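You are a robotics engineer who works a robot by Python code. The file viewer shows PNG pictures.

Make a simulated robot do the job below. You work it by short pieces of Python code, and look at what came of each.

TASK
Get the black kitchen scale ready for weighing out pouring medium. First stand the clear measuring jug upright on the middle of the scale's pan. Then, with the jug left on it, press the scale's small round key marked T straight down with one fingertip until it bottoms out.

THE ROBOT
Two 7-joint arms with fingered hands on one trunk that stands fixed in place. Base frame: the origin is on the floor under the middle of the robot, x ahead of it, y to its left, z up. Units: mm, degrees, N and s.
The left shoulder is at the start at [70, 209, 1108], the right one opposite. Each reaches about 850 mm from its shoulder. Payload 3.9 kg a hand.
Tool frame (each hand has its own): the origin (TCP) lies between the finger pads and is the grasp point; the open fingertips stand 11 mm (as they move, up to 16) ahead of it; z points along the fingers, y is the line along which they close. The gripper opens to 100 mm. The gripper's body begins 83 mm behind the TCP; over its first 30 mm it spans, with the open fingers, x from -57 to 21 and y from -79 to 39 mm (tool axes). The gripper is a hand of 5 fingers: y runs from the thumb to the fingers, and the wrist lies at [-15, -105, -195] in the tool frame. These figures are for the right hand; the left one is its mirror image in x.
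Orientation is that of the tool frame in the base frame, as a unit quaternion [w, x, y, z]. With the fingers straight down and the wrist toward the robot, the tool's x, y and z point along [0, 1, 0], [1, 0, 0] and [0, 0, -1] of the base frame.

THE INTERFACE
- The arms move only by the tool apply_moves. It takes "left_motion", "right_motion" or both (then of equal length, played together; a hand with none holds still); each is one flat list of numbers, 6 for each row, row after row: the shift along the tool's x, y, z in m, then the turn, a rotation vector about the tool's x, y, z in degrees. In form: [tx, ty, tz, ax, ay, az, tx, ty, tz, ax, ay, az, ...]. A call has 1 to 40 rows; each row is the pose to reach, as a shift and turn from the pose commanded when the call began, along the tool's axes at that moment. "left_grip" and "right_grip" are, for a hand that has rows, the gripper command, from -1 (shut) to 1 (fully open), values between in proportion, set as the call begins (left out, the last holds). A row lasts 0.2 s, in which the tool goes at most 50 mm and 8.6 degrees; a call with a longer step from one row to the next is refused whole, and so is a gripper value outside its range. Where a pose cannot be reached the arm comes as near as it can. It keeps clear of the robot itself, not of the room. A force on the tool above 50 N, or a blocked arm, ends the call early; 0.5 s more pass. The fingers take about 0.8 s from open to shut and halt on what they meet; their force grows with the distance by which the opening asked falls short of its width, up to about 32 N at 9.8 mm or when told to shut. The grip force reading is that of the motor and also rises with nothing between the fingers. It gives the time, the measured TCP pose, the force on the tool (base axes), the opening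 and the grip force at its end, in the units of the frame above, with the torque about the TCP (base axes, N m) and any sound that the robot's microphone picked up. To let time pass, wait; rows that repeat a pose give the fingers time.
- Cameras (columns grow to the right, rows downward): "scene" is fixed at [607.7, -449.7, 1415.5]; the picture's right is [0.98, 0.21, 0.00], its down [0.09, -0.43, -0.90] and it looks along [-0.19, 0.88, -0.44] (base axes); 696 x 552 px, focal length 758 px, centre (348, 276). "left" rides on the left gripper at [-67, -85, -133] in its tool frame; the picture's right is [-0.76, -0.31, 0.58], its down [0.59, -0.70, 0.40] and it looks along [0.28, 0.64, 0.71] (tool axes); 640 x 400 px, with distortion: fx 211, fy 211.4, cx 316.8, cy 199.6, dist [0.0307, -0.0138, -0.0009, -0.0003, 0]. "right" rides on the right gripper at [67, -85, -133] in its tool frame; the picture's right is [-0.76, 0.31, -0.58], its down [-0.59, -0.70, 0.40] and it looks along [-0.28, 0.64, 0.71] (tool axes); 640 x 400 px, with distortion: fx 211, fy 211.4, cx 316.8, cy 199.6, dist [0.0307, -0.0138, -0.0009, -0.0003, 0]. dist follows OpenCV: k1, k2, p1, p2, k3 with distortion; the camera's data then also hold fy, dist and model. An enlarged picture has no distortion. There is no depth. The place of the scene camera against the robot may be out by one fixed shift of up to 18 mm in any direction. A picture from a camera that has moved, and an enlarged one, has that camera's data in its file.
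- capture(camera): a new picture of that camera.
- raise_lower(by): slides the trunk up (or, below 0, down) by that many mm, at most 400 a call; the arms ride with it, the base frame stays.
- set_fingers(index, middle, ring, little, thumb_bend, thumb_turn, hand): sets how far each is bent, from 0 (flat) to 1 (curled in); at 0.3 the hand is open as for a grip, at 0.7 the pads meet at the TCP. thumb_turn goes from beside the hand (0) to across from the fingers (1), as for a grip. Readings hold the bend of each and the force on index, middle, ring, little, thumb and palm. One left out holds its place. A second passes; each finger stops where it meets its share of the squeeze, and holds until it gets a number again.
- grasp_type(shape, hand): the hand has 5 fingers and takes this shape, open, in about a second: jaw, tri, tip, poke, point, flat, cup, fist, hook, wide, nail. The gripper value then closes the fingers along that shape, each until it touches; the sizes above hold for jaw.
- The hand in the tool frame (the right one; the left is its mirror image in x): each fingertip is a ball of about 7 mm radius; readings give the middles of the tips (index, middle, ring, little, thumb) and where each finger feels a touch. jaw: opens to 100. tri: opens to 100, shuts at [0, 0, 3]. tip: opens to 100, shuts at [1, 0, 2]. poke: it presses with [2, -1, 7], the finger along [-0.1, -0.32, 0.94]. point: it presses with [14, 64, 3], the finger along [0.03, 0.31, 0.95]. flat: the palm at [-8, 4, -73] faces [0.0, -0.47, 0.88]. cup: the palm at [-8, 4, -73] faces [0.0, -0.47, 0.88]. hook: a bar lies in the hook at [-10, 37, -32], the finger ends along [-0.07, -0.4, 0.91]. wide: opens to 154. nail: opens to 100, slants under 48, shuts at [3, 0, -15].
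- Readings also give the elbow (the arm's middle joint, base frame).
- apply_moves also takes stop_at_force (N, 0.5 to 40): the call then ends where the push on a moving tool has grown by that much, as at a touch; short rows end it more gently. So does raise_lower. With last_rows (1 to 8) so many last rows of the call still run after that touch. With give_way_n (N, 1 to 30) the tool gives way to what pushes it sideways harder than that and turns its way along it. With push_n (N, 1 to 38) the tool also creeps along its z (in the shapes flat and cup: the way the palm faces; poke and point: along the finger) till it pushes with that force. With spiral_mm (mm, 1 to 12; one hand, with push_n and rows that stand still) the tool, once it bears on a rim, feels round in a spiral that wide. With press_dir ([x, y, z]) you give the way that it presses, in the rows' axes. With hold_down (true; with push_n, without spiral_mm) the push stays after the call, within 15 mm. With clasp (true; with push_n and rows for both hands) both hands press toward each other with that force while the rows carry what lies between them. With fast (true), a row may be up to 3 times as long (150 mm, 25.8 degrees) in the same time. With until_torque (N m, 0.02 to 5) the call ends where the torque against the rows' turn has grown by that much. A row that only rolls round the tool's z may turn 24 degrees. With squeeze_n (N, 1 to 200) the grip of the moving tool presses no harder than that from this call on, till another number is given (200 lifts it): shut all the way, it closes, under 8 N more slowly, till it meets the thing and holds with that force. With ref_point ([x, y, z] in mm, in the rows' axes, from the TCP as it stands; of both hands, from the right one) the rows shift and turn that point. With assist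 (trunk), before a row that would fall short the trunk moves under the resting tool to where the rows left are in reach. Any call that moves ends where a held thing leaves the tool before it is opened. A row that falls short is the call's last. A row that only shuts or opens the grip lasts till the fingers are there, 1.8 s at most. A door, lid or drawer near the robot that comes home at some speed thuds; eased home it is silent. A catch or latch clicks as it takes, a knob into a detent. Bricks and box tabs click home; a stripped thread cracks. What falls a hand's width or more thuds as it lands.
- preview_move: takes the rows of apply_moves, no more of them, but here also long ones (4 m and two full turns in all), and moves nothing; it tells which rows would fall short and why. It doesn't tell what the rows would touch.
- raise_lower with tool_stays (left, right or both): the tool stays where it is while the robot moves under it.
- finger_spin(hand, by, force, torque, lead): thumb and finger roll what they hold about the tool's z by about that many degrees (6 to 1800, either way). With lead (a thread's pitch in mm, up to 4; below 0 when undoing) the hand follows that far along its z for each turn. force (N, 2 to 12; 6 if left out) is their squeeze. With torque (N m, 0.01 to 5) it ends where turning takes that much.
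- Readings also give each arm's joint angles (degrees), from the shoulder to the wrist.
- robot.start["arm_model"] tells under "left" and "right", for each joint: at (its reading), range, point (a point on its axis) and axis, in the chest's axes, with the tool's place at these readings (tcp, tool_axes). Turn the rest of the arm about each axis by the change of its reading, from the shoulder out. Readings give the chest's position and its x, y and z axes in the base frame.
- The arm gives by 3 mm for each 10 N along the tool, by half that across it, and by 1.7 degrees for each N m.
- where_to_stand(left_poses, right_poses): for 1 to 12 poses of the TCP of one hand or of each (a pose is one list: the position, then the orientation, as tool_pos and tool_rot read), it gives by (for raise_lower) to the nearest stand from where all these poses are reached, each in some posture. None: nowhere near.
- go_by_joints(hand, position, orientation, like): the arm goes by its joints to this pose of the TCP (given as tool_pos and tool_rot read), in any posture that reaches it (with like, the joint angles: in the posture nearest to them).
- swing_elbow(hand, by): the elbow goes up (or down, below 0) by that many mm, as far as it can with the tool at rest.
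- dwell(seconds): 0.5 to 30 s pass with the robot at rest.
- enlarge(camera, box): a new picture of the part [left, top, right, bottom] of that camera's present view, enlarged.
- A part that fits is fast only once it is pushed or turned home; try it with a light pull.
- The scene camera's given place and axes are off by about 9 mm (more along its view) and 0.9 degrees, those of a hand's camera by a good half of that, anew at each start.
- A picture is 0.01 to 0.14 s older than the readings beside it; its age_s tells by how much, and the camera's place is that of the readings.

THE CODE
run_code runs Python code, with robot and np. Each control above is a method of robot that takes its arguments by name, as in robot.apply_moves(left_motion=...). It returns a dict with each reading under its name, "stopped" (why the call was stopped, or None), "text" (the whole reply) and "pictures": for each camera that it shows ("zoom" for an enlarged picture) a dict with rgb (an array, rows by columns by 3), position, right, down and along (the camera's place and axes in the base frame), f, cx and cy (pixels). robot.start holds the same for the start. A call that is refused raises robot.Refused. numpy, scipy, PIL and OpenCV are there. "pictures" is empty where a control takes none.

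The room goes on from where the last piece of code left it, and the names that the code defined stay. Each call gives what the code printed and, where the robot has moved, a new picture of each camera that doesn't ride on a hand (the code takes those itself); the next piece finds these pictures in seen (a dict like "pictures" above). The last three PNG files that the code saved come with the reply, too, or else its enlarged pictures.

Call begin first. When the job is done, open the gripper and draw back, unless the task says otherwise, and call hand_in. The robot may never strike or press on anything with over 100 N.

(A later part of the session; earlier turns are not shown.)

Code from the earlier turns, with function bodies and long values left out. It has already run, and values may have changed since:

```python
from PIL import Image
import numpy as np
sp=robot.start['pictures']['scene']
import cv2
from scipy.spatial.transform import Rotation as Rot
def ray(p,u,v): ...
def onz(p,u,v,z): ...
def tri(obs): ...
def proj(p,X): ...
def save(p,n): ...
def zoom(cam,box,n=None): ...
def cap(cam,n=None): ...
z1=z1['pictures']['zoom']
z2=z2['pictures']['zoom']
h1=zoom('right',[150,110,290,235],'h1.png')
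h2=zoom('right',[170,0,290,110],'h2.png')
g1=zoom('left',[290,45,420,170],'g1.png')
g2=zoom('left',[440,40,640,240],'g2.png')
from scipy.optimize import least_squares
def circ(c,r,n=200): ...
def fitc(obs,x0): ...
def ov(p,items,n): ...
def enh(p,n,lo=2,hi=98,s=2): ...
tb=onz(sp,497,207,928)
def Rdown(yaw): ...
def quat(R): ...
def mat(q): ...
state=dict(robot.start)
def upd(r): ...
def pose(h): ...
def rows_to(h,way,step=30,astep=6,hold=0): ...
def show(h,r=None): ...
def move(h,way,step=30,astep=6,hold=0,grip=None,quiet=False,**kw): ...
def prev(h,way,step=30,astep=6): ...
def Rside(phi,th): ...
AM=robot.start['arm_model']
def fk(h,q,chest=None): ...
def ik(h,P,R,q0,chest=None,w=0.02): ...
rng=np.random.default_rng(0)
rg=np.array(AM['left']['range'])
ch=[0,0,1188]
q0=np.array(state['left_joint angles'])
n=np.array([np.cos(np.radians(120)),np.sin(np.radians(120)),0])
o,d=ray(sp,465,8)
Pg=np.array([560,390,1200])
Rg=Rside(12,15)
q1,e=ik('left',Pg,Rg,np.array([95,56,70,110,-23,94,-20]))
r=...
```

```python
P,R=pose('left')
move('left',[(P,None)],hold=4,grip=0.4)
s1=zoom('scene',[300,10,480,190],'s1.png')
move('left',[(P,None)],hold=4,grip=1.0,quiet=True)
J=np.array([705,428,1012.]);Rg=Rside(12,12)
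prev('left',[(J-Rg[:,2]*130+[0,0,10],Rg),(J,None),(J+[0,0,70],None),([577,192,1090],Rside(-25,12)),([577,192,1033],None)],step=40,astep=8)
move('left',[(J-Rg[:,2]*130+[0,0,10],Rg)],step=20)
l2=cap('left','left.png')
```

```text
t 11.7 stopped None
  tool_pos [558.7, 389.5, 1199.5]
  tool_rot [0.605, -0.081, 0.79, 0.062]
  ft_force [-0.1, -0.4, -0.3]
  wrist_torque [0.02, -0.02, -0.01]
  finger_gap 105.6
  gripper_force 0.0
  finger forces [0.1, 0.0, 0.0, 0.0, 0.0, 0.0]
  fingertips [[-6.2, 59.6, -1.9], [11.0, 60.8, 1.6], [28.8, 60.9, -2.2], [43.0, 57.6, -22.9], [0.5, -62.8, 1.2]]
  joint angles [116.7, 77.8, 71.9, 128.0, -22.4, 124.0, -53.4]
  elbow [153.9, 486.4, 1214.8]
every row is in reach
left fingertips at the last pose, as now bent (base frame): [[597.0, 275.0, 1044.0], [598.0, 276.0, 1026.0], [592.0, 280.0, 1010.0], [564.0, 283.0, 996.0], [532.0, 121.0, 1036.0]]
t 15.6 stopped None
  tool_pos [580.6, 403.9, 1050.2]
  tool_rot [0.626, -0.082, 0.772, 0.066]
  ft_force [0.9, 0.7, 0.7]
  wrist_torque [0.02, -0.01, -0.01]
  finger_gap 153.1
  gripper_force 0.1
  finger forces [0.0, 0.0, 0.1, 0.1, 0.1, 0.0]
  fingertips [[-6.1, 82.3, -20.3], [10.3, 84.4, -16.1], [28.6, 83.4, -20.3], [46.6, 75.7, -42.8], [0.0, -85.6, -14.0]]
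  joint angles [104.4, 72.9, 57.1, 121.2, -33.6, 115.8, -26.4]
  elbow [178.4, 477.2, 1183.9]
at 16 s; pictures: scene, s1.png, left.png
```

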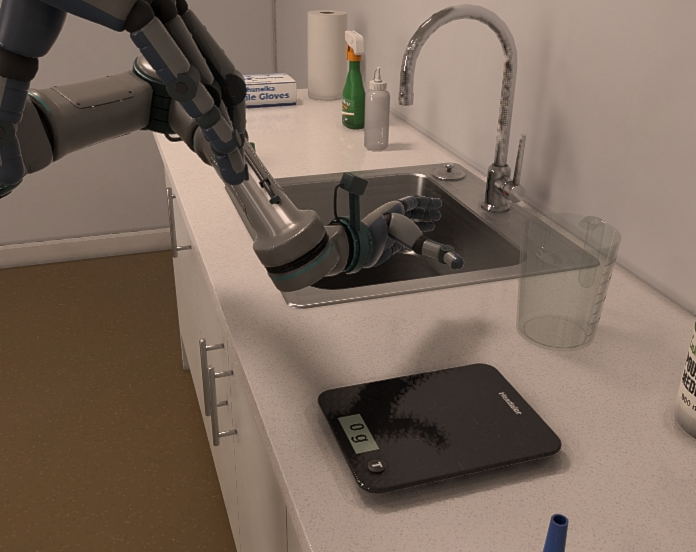

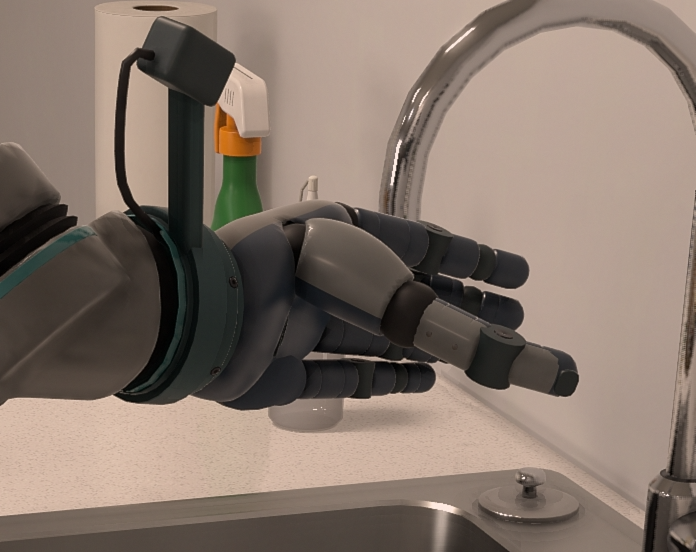

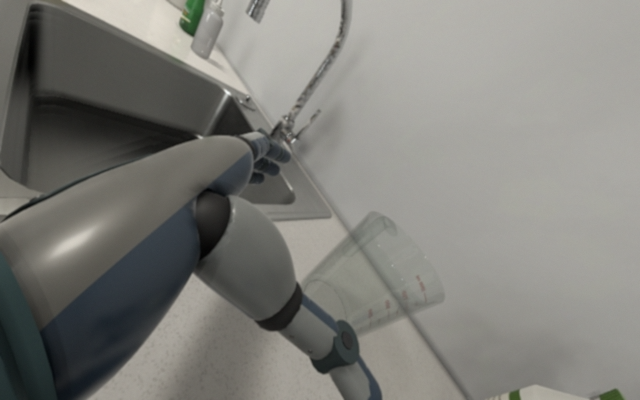

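```python
g3=zoom('left',[280,195,470,365])
ov(g3,[circ([705,428,1067],58,60),circ([705,428,925],39.2,40),circ([705,428,925],47,40)],'a.png'); enh(g3,'g3e.png')
k3=zoom('right',[120,0,260,130],'k3.png')
```

```text
at 16 s; pictures: a.png, g3e.png, k3.png
```

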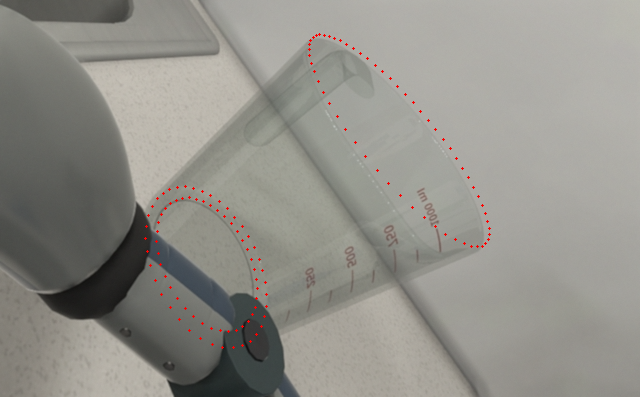

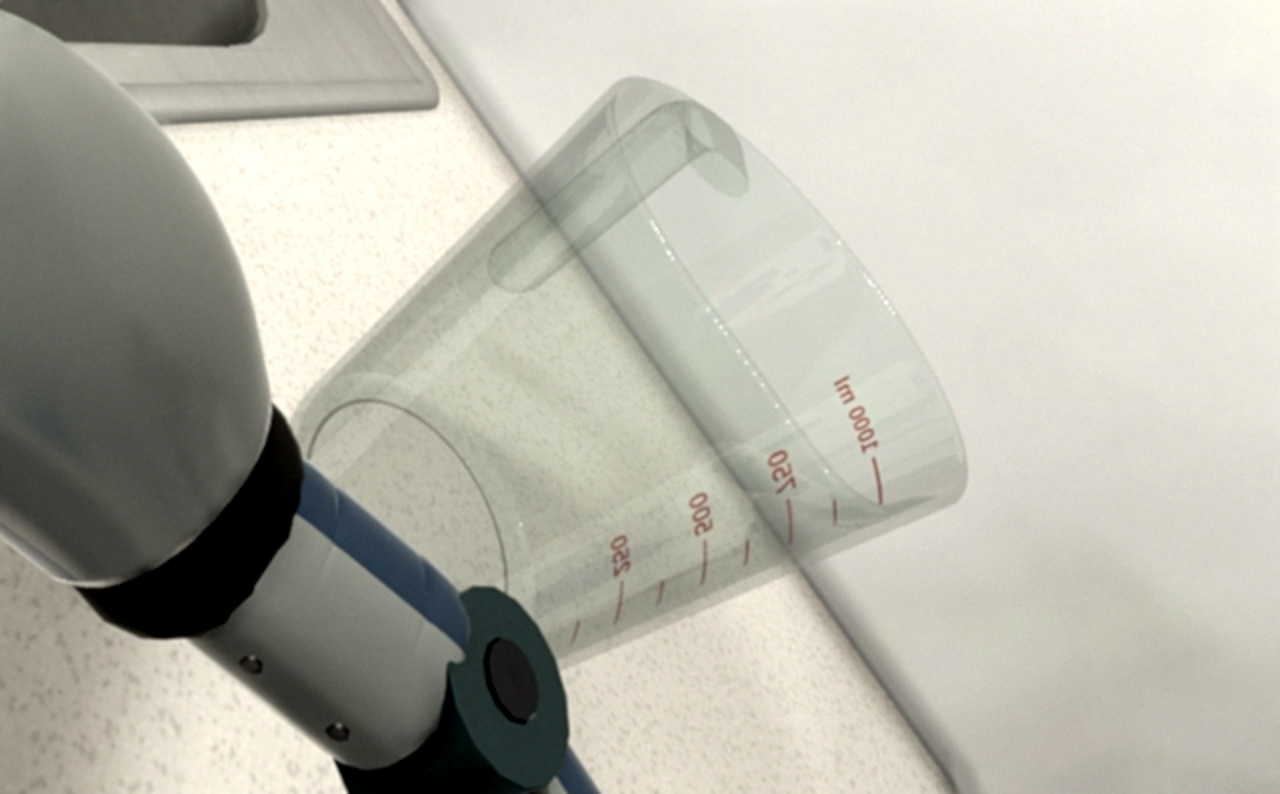

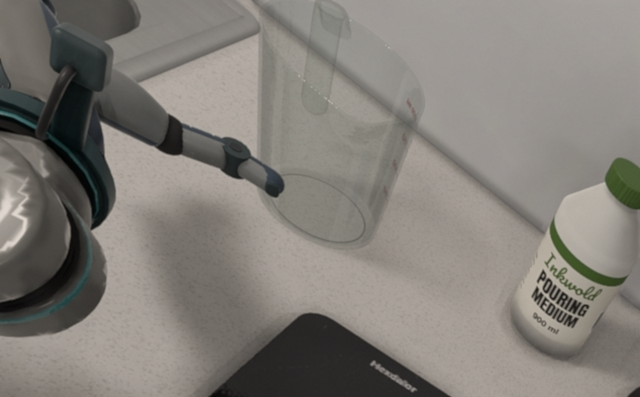

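```python
J=np.array([704,427,1010.])
move('left',[(J-Rg[:,2]*70,Rg),(J-Rg[:,2]*25,Rg)],step=10)
g4=zoom('left',[200,130,520,400],'g4.png')
k4=zoom('right',[120,0,260,110],'k4.png')
s4=zoom('scene',[420,170,660,370],'s4.png')
```

```text
t 18.6 stopped None
  tool_pos [681.2, 420.2, 1014.8]
  tool_rot [0.626, -0.082, 0.773, 0.067]
  ft_force [0.9, -0.2, -0.5]
  wrist_torque [0.0, 0.04, 0.0]
  finger_gap 153.1
  gripper_force 0.0
  finger forces [0.0, 0.0, 0.0, 0.0, 0.0, 0.0]
  fingertips [[-6.1, 82.3, -20.3], [10.3, 84.4, -16.1], [28.6, 83.4, -20.3], [46.6, 75.7, -42.8], [0.0, -85.6, -14.0]]
  joint angles [93.8, 57.7, 64.0, 94.6, -23.1, 99.8, -16.0]
  elbow [244.0, 436.3, 1170.0]
at 19 s; pictures: scene, g4.png, k4.png, s4.png
```

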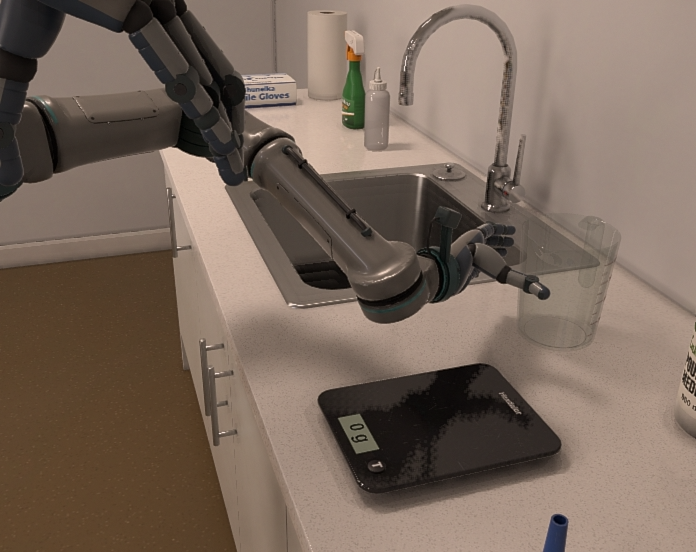

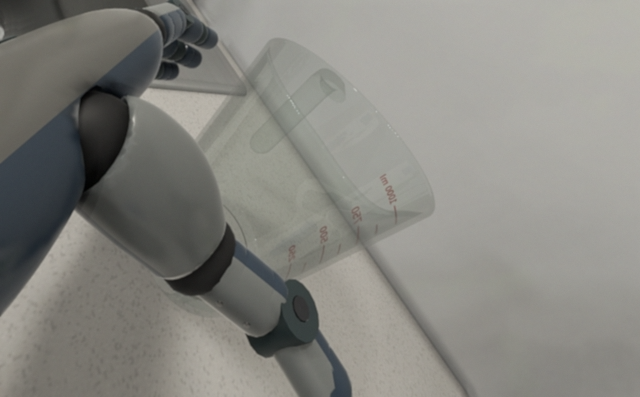

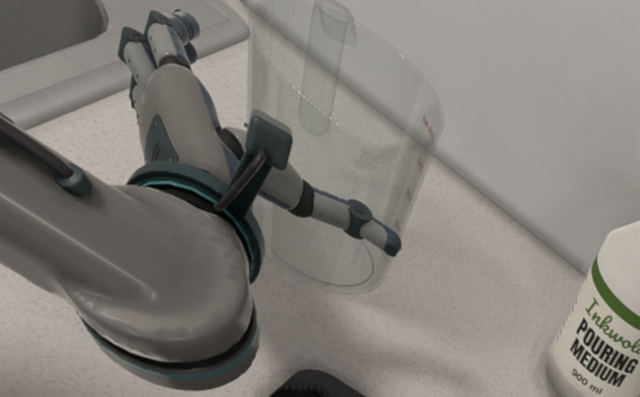

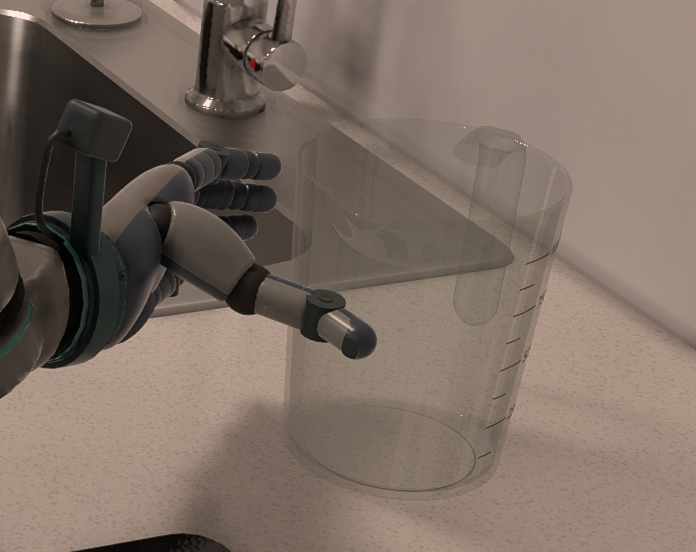

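```python
move('left',[(J+Rg[:,2]*4,Rg)],step=5,stop_at_force=3)
print(state['text'])
s5=zoom('scene',[420,170,660,370],'s5.png')
g5=zoom('left',[200,130,520,400],'g5.png')
```

```text
t 20.2 stopped None
  tool_pos [708.2, 427.7, 1008.5]
  tool_rot [0.625, -0.082, 0.773, 0.067]
  ft_force [-0.4, -0.3, -0.1]
  wrist_torque [-0.01, -0.02, -0.02]
  finger_gap 153.1
  gripper_force 0.1
  finger forces [0.0, 0.1, 0.0, 0.0, 0.0, 0.0]
  fingertips [[-6.1, 82.3, -20.3], [10.3, 84.4, -16.1], [28.6, 83.4, -20.3], [46.6, 75.7, -42.8], [0.0, -85.6, -14.0]]
  joint angles [91.7, 53.6, 65.1, 86.6, -20.2, 94.5, -13.6]
  elbow [263.4, 427.5, 1162.3]
time_s: 20.2
left_tool_pos: [708.2, 427.7, 1008.5]
left_tool_rot: [0.625, -0.082, 0.773, 0.067]
left_ft_force: [-0.4, -0.3, -0.1]
left_wrist_torque: [-0.01, -0.02, -0.02]
left_finger_gap: 153.1
left_gripper_force: 0.1
left_shape: wide
left_bend: [0.11, 0.13, 0.1, 0.0, 0.0, 1.0]
left_finger forces: [0.0, 0.1, 0.0, 0.0, 0.0, 0.0]
left_fingertips: [[-6.1, 82.3, -20.3], [10.3, 84.4, -16.1], [28.6, 83.4, -20.3], [46.6, 75.7, -42.8], [0.0, -85.6, -14.0]]
left_joint angles: [91.7, 53.6, 65.1, 86.6, -20.2, 94.5, -13.6]
left_elbow: [263.4, 427.5, 1162.3]
right_tool_pos: [421.5, -110.1, 1290.8]
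right_tool_rot: [0.0, 0.559, 0.829, 0.0]
right_ft_force: [0.3, 0.8, -0.1]
right_wrist_torque: [0.0, 0.01, 0.04]
right_finger_gap: 99.9
right_gripper_force: 0.1
right_shape: jaw
right_bend: [0.3, 0.3, 0.3, 0.3, 0.3, 0.98]
right_finger forces: [0.0, 0.1, 0.1, 0.0, 0.0, 0.0]
right_fingertips: [[6.0, 55.0, -0.5], [-10.8, 57.3, 4.3], [-28.3, 56.9, 0.6], [-43.1, 53.7, -21.3], [0.1, -58.3, 3.7]]
right_joint angles: [157.6, 52.4, 70.3, 109.8, 89.5, 95.2, -173.3]
right_elbow: [154.3, -418.5, 1352.4]
left joints allow a turn about the tool's z of: [310.0, -190.0]
trunk travel left (down, up): [-820.0, 20.0]
chest position: [1.3, -1.1, 1172.6]
chest axes: [[1.0, 0.0, -0.0002], [0.0, 1.0, 0.0], [0.0002, 0.0, 1.0]]
at 20 s; pictures: scene, s5.png, g5.png
```

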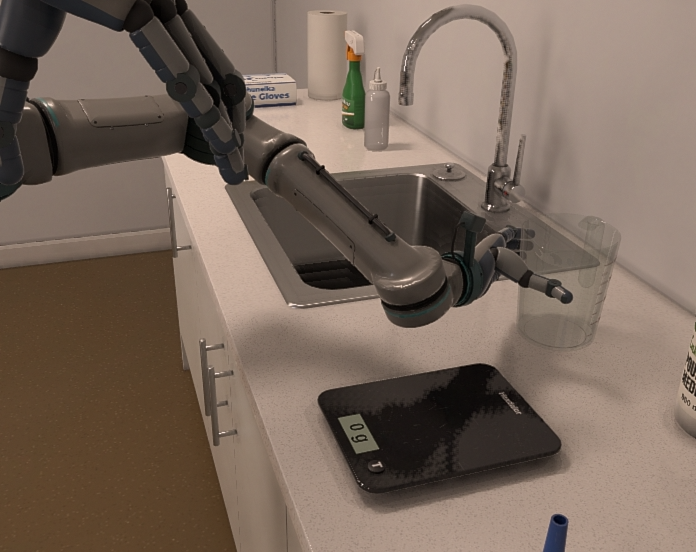

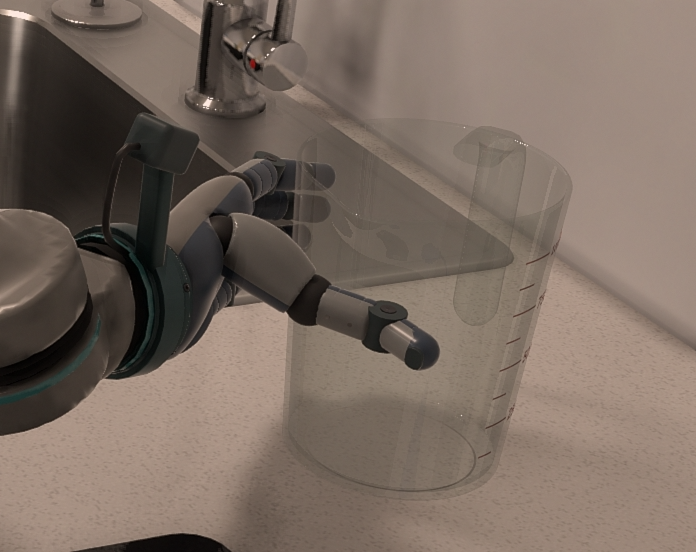

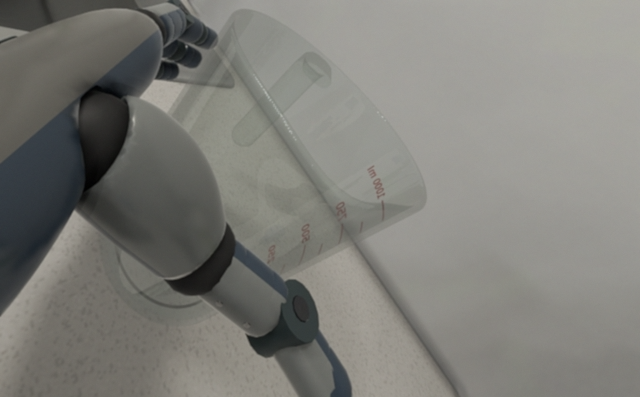

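```python
P,R=pose('left')
r=upd(robot.apply_moves(left_motion=[0.]*6*3,left_grip=0.6)); show('left')
r=upd(robot.apply_moves(left_motion=[0.]*6*8,left_grip=-1,squeeze_n=7)); print(r['text'])
s6=zoom('scene',[420,170,660,370],'s6.png')
g6=zoom('left',[200,130,520,400],'g6.png')
```

```text
t 21.7 stopped None
  tool_pos [707.9, 427.6, 1008.8]
  tool_rot [0.626, -0.082, 0.773, 0.067]
  ft_force [0.2, 0.2, 0.6]
  wrist_torque [-0.01, 0.02, 0.0]
  finger_gap 123.6
  gripper_force 0.1
  finger forces [0.0, 0.0, 0.1, 0.0, 0.1, 0.0]
  fingertips [[-5.9, 66.4, -7.3], [10.7, 68.5, -3.0], [28.3, 69.2, -6.1], [44.5, 63.6, -28.5], [-0.1, -69.4, -2.6]]
  joint angles [91.8, 53.7, 65.1, 86.7, -20.2, 94.5, -13.7]
  elbow [263.4, 427.5, 1162.3]
time_s: 24.5
left_tool_pos: [707.7, 427.5, 1009.0]
left_tool_rot: [0.627, -0.081, 0.772, 0.068]
left_ft_force: [0.2, -0.9, 1.3]
left_mean force: [-0.16, -0.11, 0.13]
left_wrist_torque: [0.01, -0.02, -0.02]
left_finger_gap: 106.0
left_gripper_force: 7.2
left_shape: wide
left_bend: [0.28, 0.29, 0.31, 0.34, 0.21, 0.98]
left_finger forces: [2.2, 4.0, 1.8, 0.0, 8.2, 0.0]
left_fingertips: [[-5.4, 61.5, -3.0], [9.9, 59.5, 3.3], [26.7, 57.1, -0.3], [42.8, 50.8, -20.0], [0.0, -58.7, 2.2]]
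left_touch: [[-7.5, 53.8, -6.7], [9.6, 55.3, 3.9], [27.8, 51.3, -0.6], -, [-0.7, -54.7, 1.9]]
left_joint angles: [91.8, 53.7, 65.1, 86.7, -20.3, 94.6, -13.6]
left_elbow: [263.4, 427.5, 1162.3]
right_tool_pos: [421.2, -110.1, 1290.9]
right_tool_rot: [0.0, 0.559, 0.829, 0.0]
right_ft_force: [0.0, -0.6, 0.0]
right_mean force: [-0.01, -0.09, 0.11]
right_wrist_torque: [-0.03, -0.01, -0.04]
right_finger_gap: 99.9
right_gripper_force: 0.1
right_shape: jaw
right_bend: [0.3, 0.3, 0.3, 0.3, 0.3, 0.98]
right_finger forces: [0.0, 0.0, 0.0, 0.0, 0.0, 0.1]
right_fingertips: [[6.0, 55.0, -0.5], [-10.8, 57.3, 4.3], [-28.3, 56.9, 0.6], [-43.1, 53.7, -21.3], [0.1, -58.3, 3.7]]
right_joint angles: [157.6, 52.4, 70.3, 109.8, 89.6, 95.2, -173.3]
right_elbow: [154.3, -418.5, 1352.4]
left joints allow a turn about the tool's z of: [310.0, -190.0]
trunk travel left (down, up): [-820.0, 20.0]
chest position: [1.0, -1.2, 1172.6]
chest axes: [[1.0, 0.0, 0.0001], [0.0, 1.0, 0.0001], [-0.0001, -0.0001, 1.0]]
at 25 s; pictures: scene, s6.png, g6.png
```

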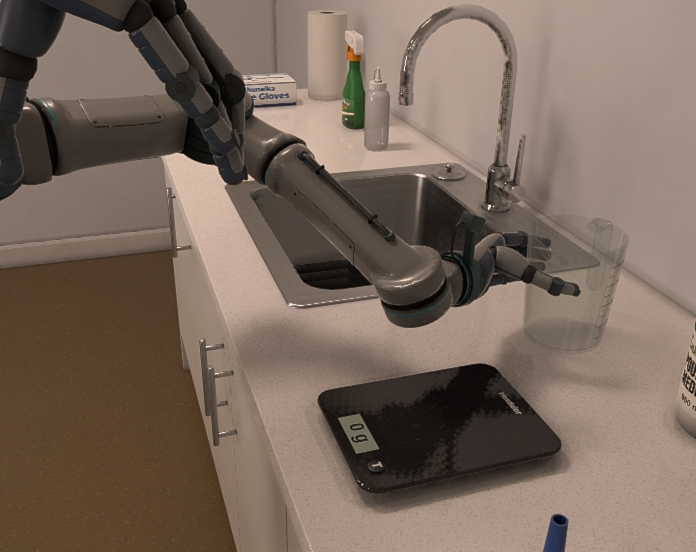

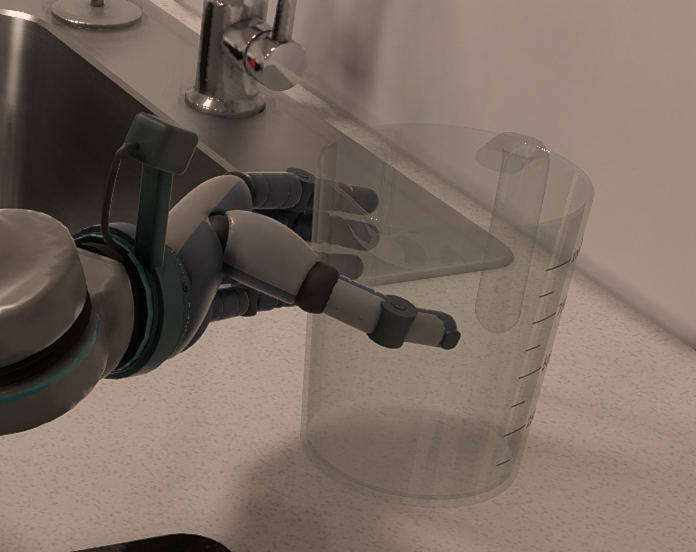

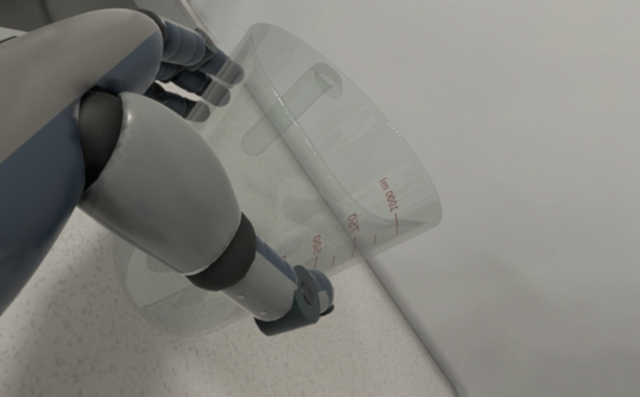

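```python
r=upd(robot.apply_moves(left_motion=[0.]*6*4,left_grip=-1,squeeze_n=10)); show('left'); print(state['left_touch'],state['left_mean force'])
P,R=pose('left'); Pgrasp,Rgrasp=P,R
move('left',[(P+[0,0,15],None)],step=4)
r=upd(robot.dwell(seconds=1.5)); print(r.get('left_mean force'),r['left_ft_force'],r['left_wrist_torque'],r['left_touch'],r['left_finger forces'])
s7=zoom('scene',[480,170,680,370]);enh(s7,'s7.png',s=1.5)
g7=zoom('left',[200,130,520,400]);enh(g7,'g7.png')
k7=zoom('right',[130,0,260,100]);enh(k7,'k7.png')
```

```text
t 25.4 stopped None
  tool_pos [707.3, 428.2, 1008.1]
  tool_rot [0.627, -0.082, 0.772, 0.067]
  ft_force [-1.7, 0.1, 0.9]
  wrist_torque [0.01, -0.03, 0.05]
  finger_gap 104.5
  gripper_force 9.8
  finger forces [3.6, 4.7, 2.0, 0.1, 10.7, 0.0]
  fingertips [[-6.1, 60.2, -2.9], [9.9, 59.5, 3.3], [26.4, 56.4, -0.3], [42.8, 50.8, -20.0], [0.3, -59.5, 2.9]]
  joint angles [91.8, 53.7, 65.1, 86.7, -20.3, 94.6, -13.6]
  elbow [263.4, 427.5, 1162.3]
[[-6.3, 53.6, -4.6], [10.2, 54.0, 5.3], [27.4, 51.6, 0.1], None, [-1.2, -53.8, 1.3]] [-0.42, -0.16, 0.09]
t 26.7 stopped None
  tool_pos [708.5, 429.4, 1025.5]
  tool_rot [0.625, -0.082, 0.773, 0.067]
  ft_force [-0.1, -0.3, -1.4]
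  wrist_torque [-0.03, 0.05, 0.01]
  finger_gap 104.5
  gripper_force 9.3
  finger forces [3.3, 5.0, 3.2, 0.0, 11.7, 0.0]
  fingertips [[-6.1, 60.2, -2.9], [11.7, 59.0, 2.7], [28.3, 56.0, -0.3], [42.8, 50.8, -20.0], [-1.4, -58.7, 2.4]]
  joint angles [93.7, 54.5, 65.3, 87.8, -19.2, 94.8, -15.7]
  elbow [257.2, 430.0, 1175.3]
[0.13, -0.13, -1.71] [-0.1, -0.8, -2.2] [-0.03, 0.02, -0.03] [[-7.0, 53.7, -5.1], [11.0, 53.6, 4.8], [27.1, 51.8, 0.5], None, [0.0, -53.8, 3.4]] [3.0, 5.4, 3.3, 0.0, 11.9, 0.1]
at 28 s; pictures: scene, s7.png, g7.png, k7.png
```

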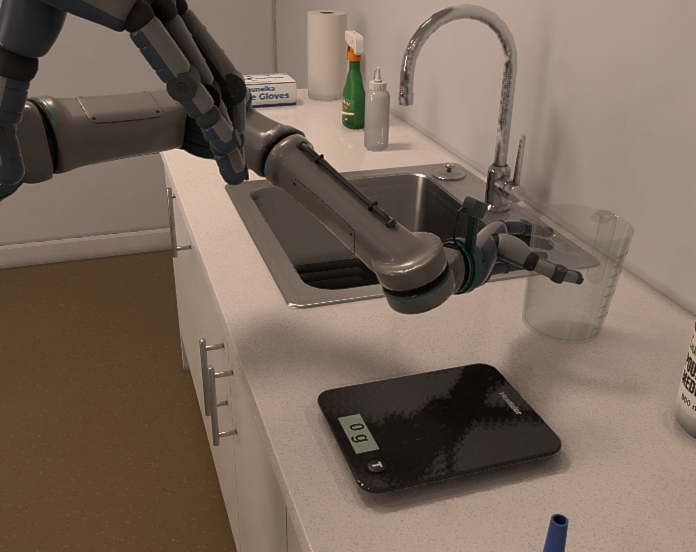

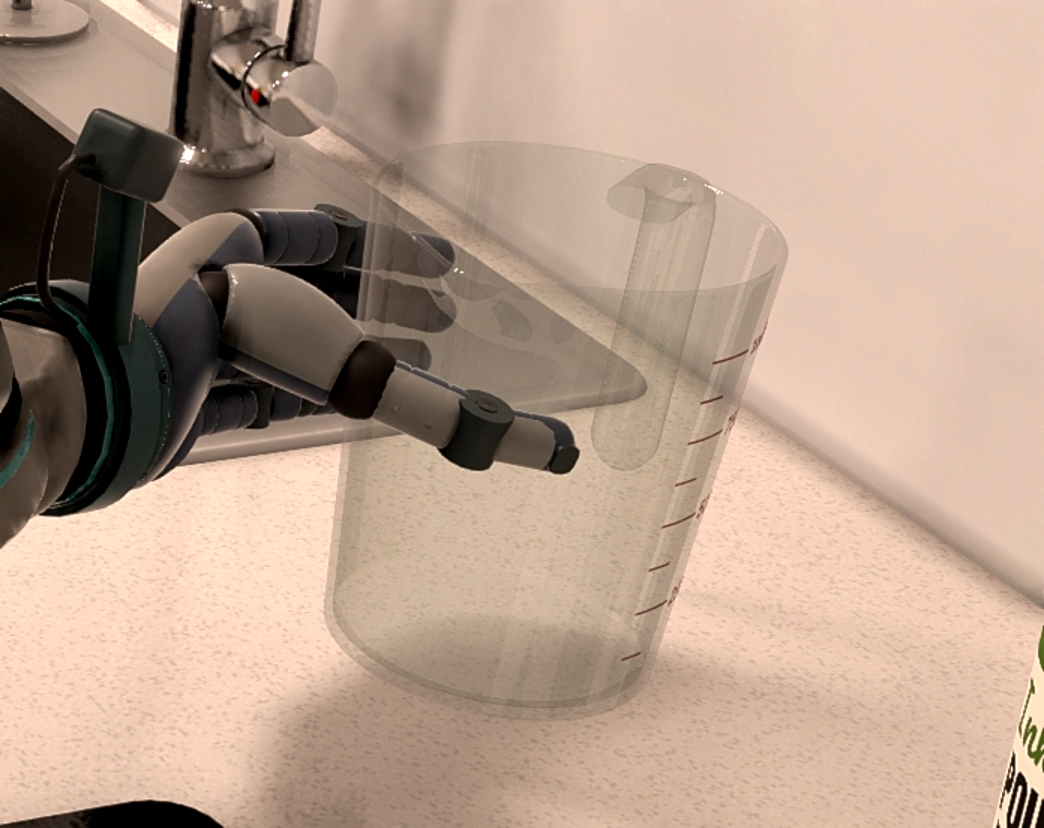

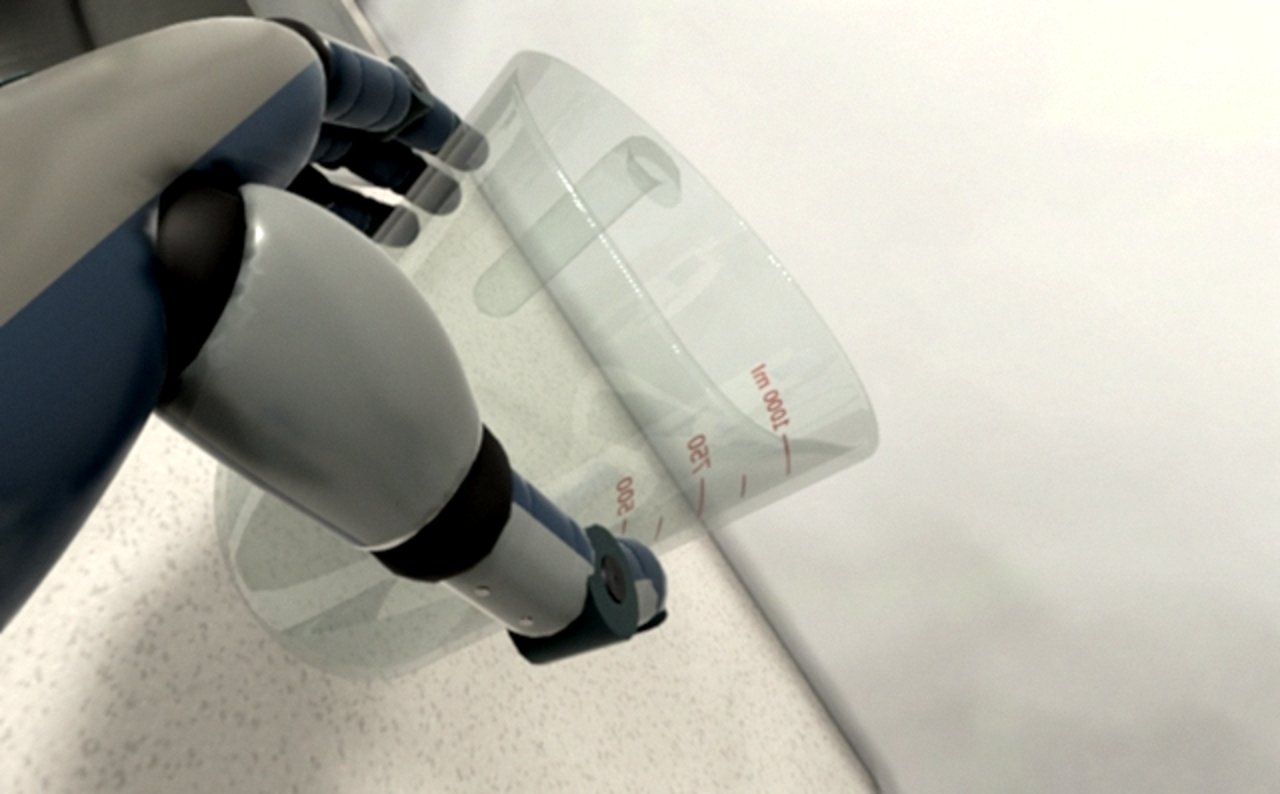

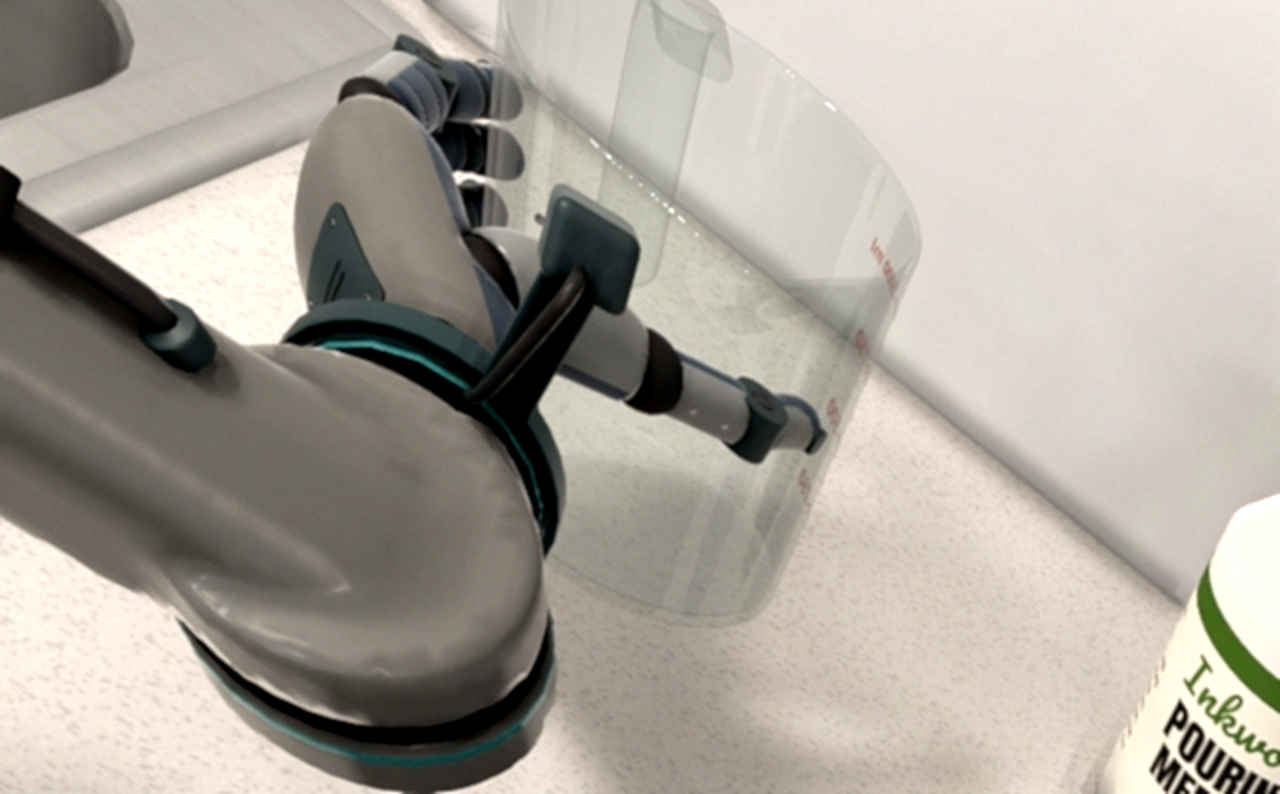

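```python
def S(pts,s): return [(u/s,v/s) for u,v in pts]
def shifted(p,d):
    q=dict(p);q['position']=np.array(p['position'])+d;return q
def cres(p,pts,c,ax,r):
    e1=np.cross(ax,[0,1,0]);e1/=np.linalg.norm(e1);e2=np.cross(ax,e1)
    t=np.linspace(0,2*np.pi,721);X=c+r*(np.outer(np.cos(t),e1)+np.outer(np.sin(t),e2))
    q=proj(p,X);sc=np.linalg.norm(c-p['position'])/p['f'];out=[]
    for u in pts:
        i=np.argmin(np.linalg.norm(q[:-1]-u,axis=1));d=q[i+1]-q[i];d/=np.linalg.norm(d)
        w=np.array(u)-q[i];out.append((d[0]*w[1]-d[1]*w[0])*sc)
    return out
O0=[('s',z1,S([(322,200),(345,165),(450,135),(560,143),(700,197),(734,237),(700,270),(640,287)],1.5),S([(301,605),(330,660),(400,693),(500,710),(590,692),(622,665)],1.5)),
('l',g3,S([(635,77),(690,98),(840,240),(885,298),(945,395),(967,470),(670,255),(720,322),(775,400),(615,130)],2),[]),
('r',h2,S([(418,110),(480,62),(640,120),(695,160),(737,197),(820,335),(610,350),(700,393)],2),S([(371,530),(400,600),(480,665),(590,701),(650,675)],2)),
('l',g1,S([(442,243),(492,190),(550,145),(690,90),(450,452),(567,418),(643,368)],2),S([(660,692),(730,714),(800,695),(870,635),(906,550)],2))]
up=np.array([0,0,1.])
def f0(x):
    res=[]
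    for k,p,rim,base in O0:
        d={'s':x[6:9],'r':x[9:12],'l':np.zeros(3)}[k];p=shifted(p,d)
        res+=cres(p,rim,np.array([x[0],x[1],x[2]+x[3]]),up,x[4])+cres(p,base,x[:3],up,x[5])
    return np.r_[res,x[6:12]*0.1]
s=least_squares(f0,[704,427,925,140,58,47,0,0,0,0,0,0],diff_step=None,loss='soft_l1');X0=s.x;print(np.round(X0,1),np.round(np.std(s.fun),2))
def fitpose(O,x0):
    def f(x):
        ax=np.array([x[3]/100,x[4]/100,1]);ax/=np.linalg.norm(ax);res=[]
        for k,p,rim,base in O:
            d={'s':X0[6:9],'r':X0[9:12],'l':np.zeros(3)}[k];p=shifted(p,d)
            res+=cres(p,rim,x[:3]+ax*X0[3],ax,X0[4])+cres(p,base,x[:3],ax,X0[5])
        return res
    s=least_squares(f,x0,loss='soft_l1');ax=np.array([s.x[3]/100,s.x[4]/100,1]);ax/=np.linalg.norm(ax)
    print('base',np.round(s.x[:3],1),'tilt deg',np.round(np.degrees(ax[:2]),2),'rms',np.round(np.std(s.fun),2));return s.x[:3],ax
O1=[('s',s7,S([(373,192),(400,157),(480,140),(560,146),(715,188),(770,222),(788,250),(760,278),(680,291),(600,288)],1.5),S([(324,605),(345,650),(420,693),(540,718),(610,708),(643,680)],1.5)),
('l',g7,S([(527,51),(570,66),(700,180),(780,270),(850,365),(878,435),(570,187),(620,258),(677,350),(515,80)],2),S([(214,505),(230,570),(280,640),(370,680)],2)),
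('r',k7,S([(790,70),(830,105),(890,170),(921,235),(610,157),(675,212)],2),S([(560,570),(640,612),(710,627),(755,613)],2))]
B,ax=fitpose(O1,np.array([718,430,941,3,0.]))
P,R=pose('left');Bt=R.T@(B-P);axt=R.T@ax;print(Bt,axt)
```

```text
[713.1 430.5 919.8 141.6  59.5  49.4  17.9 -10.6   4.9  -3.5  -9.6   6. ] 1.27
base [716.4 422.9 934.4] tilt deg [3.28 1.11] rms 1.57
[87.52561922 -8.29016451 25.09657855] [-0.98863918  0.00803016 -0.15009362]
at 28 s; pictures: none, as the robot has not moved
```

```python
pairs=[((149,249),(244,242),(487,266)),((197,336),(334,288),(596,187)),((94,258),(223,271),(550,291)),((523,222),(391,109),(247,135))]
Xs=[tri([(h1,*b),(g2,*c)])[0] for a,b,c in pairs]
def fs(d): return np.r_[np.concatenate([(proj(shifted(z2,d),X)[0]-a)/2.5 for X,(a,b,c) in zip(Xs,pairs)]),0.05*d]
ds=least_squares(fs,np.zeros(3));print(ds.x,np.round(ds.fun,1));ds=ds.x
def f1(x):
    r=f0(x)[:-6]; return np.r_[r,(x[6:9]-ds)*0.7,x[9:12]*1.0]
s=least_squares(f1,[704,427,925,140,58,47,*ds,0,0,0]);X0=s.x;print(np.round(X0,1),np.round(s.fun,1))
B,ax=fitpose(O1,np.array([718,430,941,3,0.]))
P,R=pose('left');Bt=R.T@(B-P);axt=R.T@ax;print(Bt,axt)
def jugov(p,B,ax,n):
    e1=np.cross(ax,[0,1,0]);e1/=np.linalg.norm(e1);e2=np.cross(ax,e1);t=np.linspace(0,2*np.pi,50);C=np.outer(np.cos(t),e1)+np.outer(np.sin(t),e2)
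    ov(p,[B+X0[5]*C,B+ax*X0[3]+X0[4]*C],n)
jugov(shifted(s7,X0[6:9]),B,ax,'a.png');jugov(g7,B,ax,'b.png');jugov(shifted(k7,X0[9:12]),B,ax,'c.png')
```

```text
[8.49649487 5.6594676  1.50396294] [-0.2  0.2 -0.1 -0.2  0.4  1.  -0.  -1.   0.4  0.3  0.1]
[ 7.067e+02  4.280e+02  9.263e+02  1.377e+02  5.830e+01  4.830e+01
  1.290e+01  5.100e+00  8.000e-01  6.000e-01 -7.000e-01  8.000e-01] [-1.8 -1.2  0.9  0.5 -1.4 -0.2 -1.5 -1.3  1.1  1.3  0.5  0.6 -0.2 -0.3
  0.1 -0.3 -1.1 -1.  -0.7 -1.   1.2  0.8  3.4 -0.  -1.4  1.8  0.8  0.1
 -0.  -0.4  2.1  4.   1.1 -0.9 -2.  -0.5 -1.4  1.9  1.8  1.6  1.6 -1.4
 -2.8 -2.4 -0.4  1.3  1.7  0.1 -0.9  3.1 -0.4 -0.5  0.6 -0.7  0.8]
base [711.4 420.6 940.5] tilt deg [3.38 1.  ] rms 1.58
[82.61441871 -9.49148043 18.53213551] [-0.98883609  0.00569357 -0.14889853]
at 28 s; pictures: a.png, b.png, c.png
```

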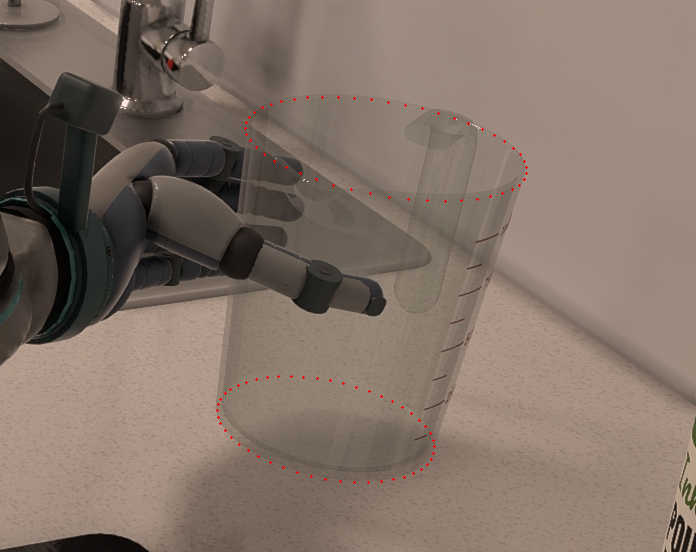

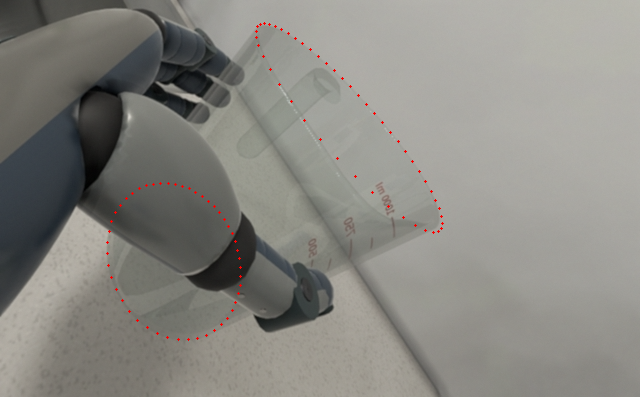

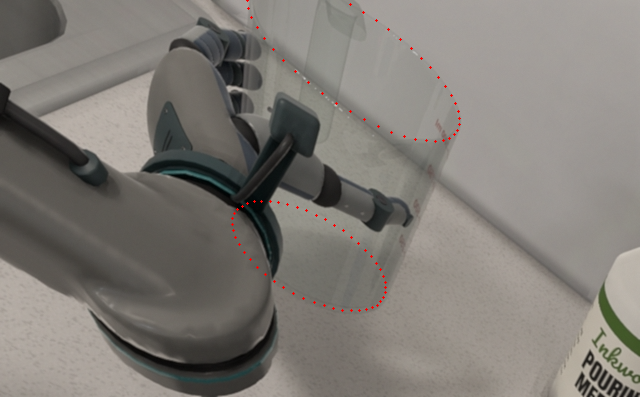

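```python
def tips(h):
    P,R=pose(h);return np.array(state[h+'_fingertips'])@R.T+P
T=tips('left');print(np.round(T,1))
def tipov(p,T,n,box=None,s=3):
    im=cv2.resize(p['rgb'],None,fx=s,fy=s,interpolation=cv2.INTER_CUBIC); im=np.clip(im.astype(float)*1.5,0,255).astype(np.uint8)
    for X in T:
        u,v=(proj(p,X)[0]+0.5)*s-0.5;rr=7*p['f']/((X-p['position'])@p['along'])*s
        cv2.circle(im,(int(u),int(v)),int(rr),(255,0,0),1)
    if box: im=im[box[1]*s:box[3]*s,box[0]*s:box[2]*s]
    Image.fromarray(im).save(n)
tipov(s7,T,'a.png',[150,100,450,350]);tipov(g7,T,'b.png',[130,20,400,360]);tipov(k7,T,'c.png',[170,10,450,250])
```

```text
[[ 694.4  488.1 1031.8]
 [ 697.7  486.9 1013.2]
 [ 690.7  483.1  997.7]
 [ 670.   473.3  987.6]
 [ 723.2  372.6 1024.9]]
at 28 s; pictures: a.png, b.png, c.png
```

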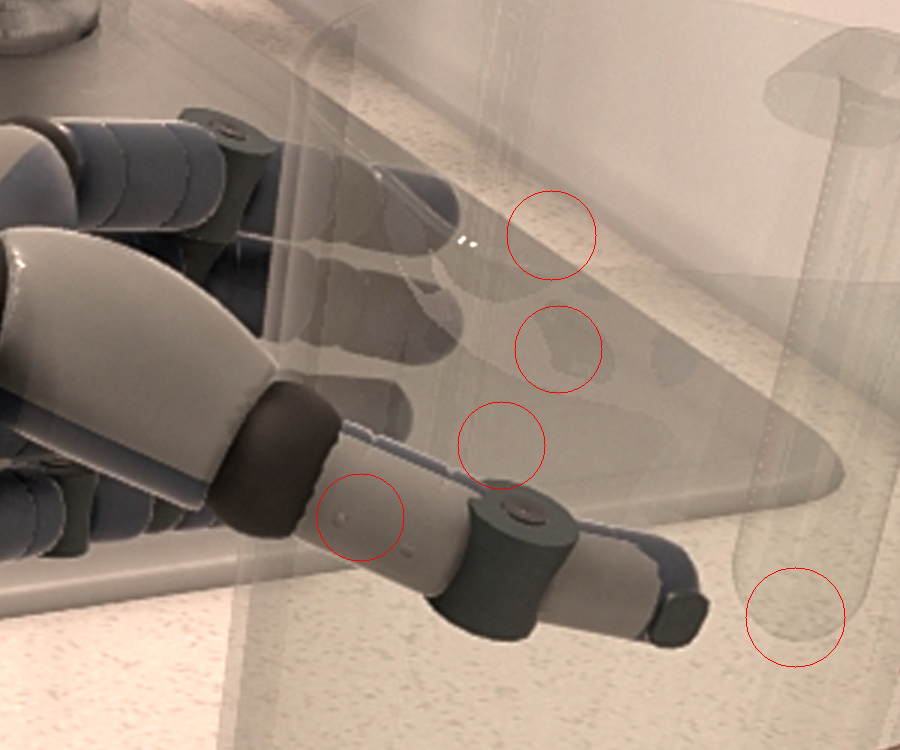

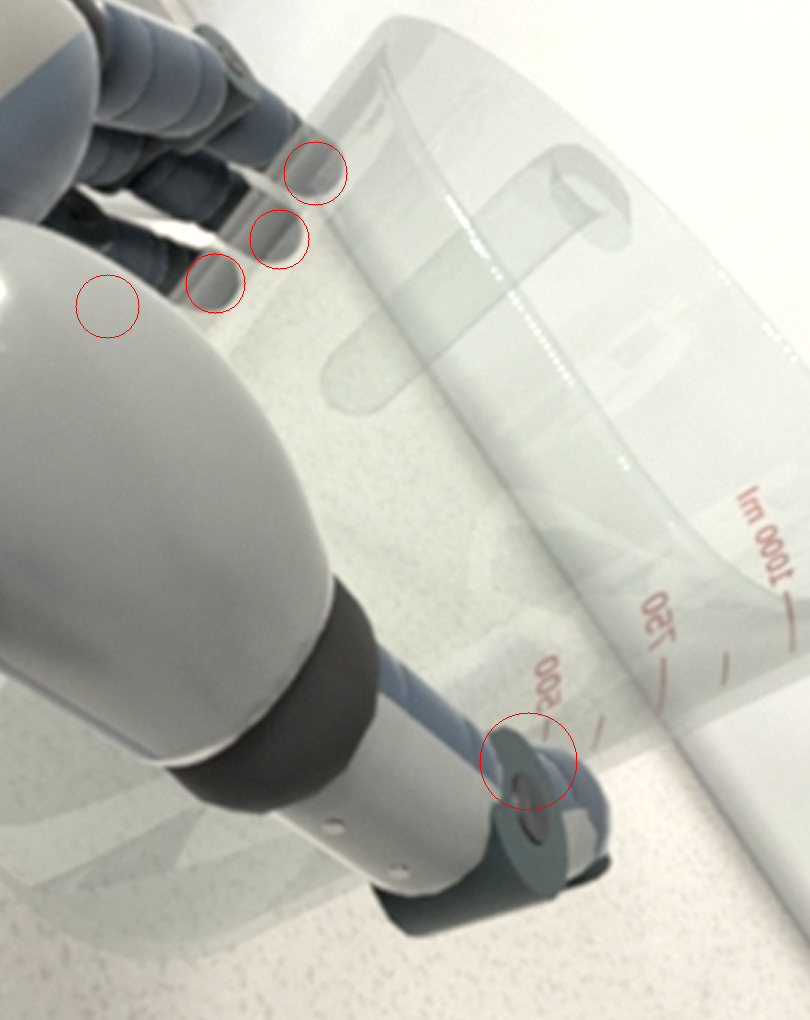

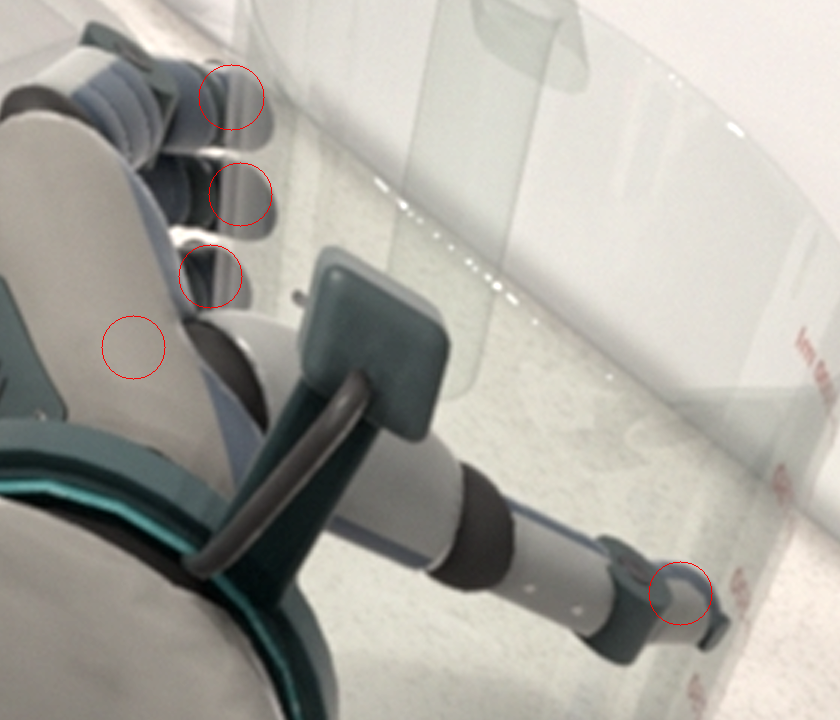

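```python
P,R=pose('left')
Bt=np.array([83,-3,19.])
Rl=Rside(12,8.6);Rp=Rside(-40,8.6)
Pp=np.array([575,191,975.])-Rp@Bt
print(Pp)
prev('left',[([P[0],P[1],Pp[2]],Rl),(Pp,Rp),(Pp-[0,0,32],None),(Pp-[0,0,32]-Rp[:,2]*70,None),(Pp+[0,0,130]-Rp[:,2]*70,None)],step=40,astep=8)
move('left',[([P[0],P[1],Pp[2]],Rl)],step=6,astep=1,quiet=True);print(state['stopped'],state['left_finger forces'],state['left_finger_gap'])
if state['stopped'] is None:
    move('left',[(Pp,Rp)],step=9,astep=2,hold=2);print(state['left_touch'])
s8=zoom('scene',[300,260,600,510]);enh(s8,'s8.png',s=1.5)
g8=zoom('left',[200,130,520,400]);enh(g8,'g8.png')
k8=zoom('right',[110,50,270,200]);enh(k8,'k8.png')
```

```text
[ 572.0448772   197.39586432 1059.90795115]
left hand would fall short: row 14, 15, 16 (row 14: joint 4 at its end (1 is at the shoulder); short by 34.0 mm and 0.0 degrees; the last pose is in reach with the trunk moved by -50.0 mm; with assist the robot looks for a place from which the rows are in reach)
left fingertips at the last pose, as now bent (base frame): [[555.0, 288.0, 1205.0], [558.0, 285.0, 1188.0], [551.0, 287.0, 1171.0], [531.0, 297.0, 1159.0], [481.0, 195.0, 1199.0]]
None [2.9, 5.5, 3.4, 0.0, 12.0, 0.0] 104.3
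t 36.2 stopped None
  tool_pos [572.2, 199.5, 1061.0]
  tool_rot [0.613, 0.26, 0.712, -0.223]
  ft_force [-0.4, -0.4, -2.4]
  wrist_torque [0.0, 0.03, -0.03]
  finger_gap 105.1
  gripper_force 9.7
  finger forces [2.9, 5.3, 2.8, 0.0, 11.2, 0.1]
  fingertips [[-6.5, 59.2, -3.7], [11.5, 58.3, 3.9], [28.5, 56.6, 1.3], [42.8, 50.8, -20.0], [-1.4, -59.2, 2.0]]
  joint angles [101.3, 80.9, 58.8, 134.0, -32.8, 59.8, -6.8]
  elbow [142.7, 492.6, 1172.6]
[[-6.1, 54.0, -3.6], [10.3, 53.4, 5.0], [27.1, 49.5, -0.3], None, [-2.2, -55.0, 3.2]]
at 36 s; pictures: scene, s8.png, g8.png, k8.png
```

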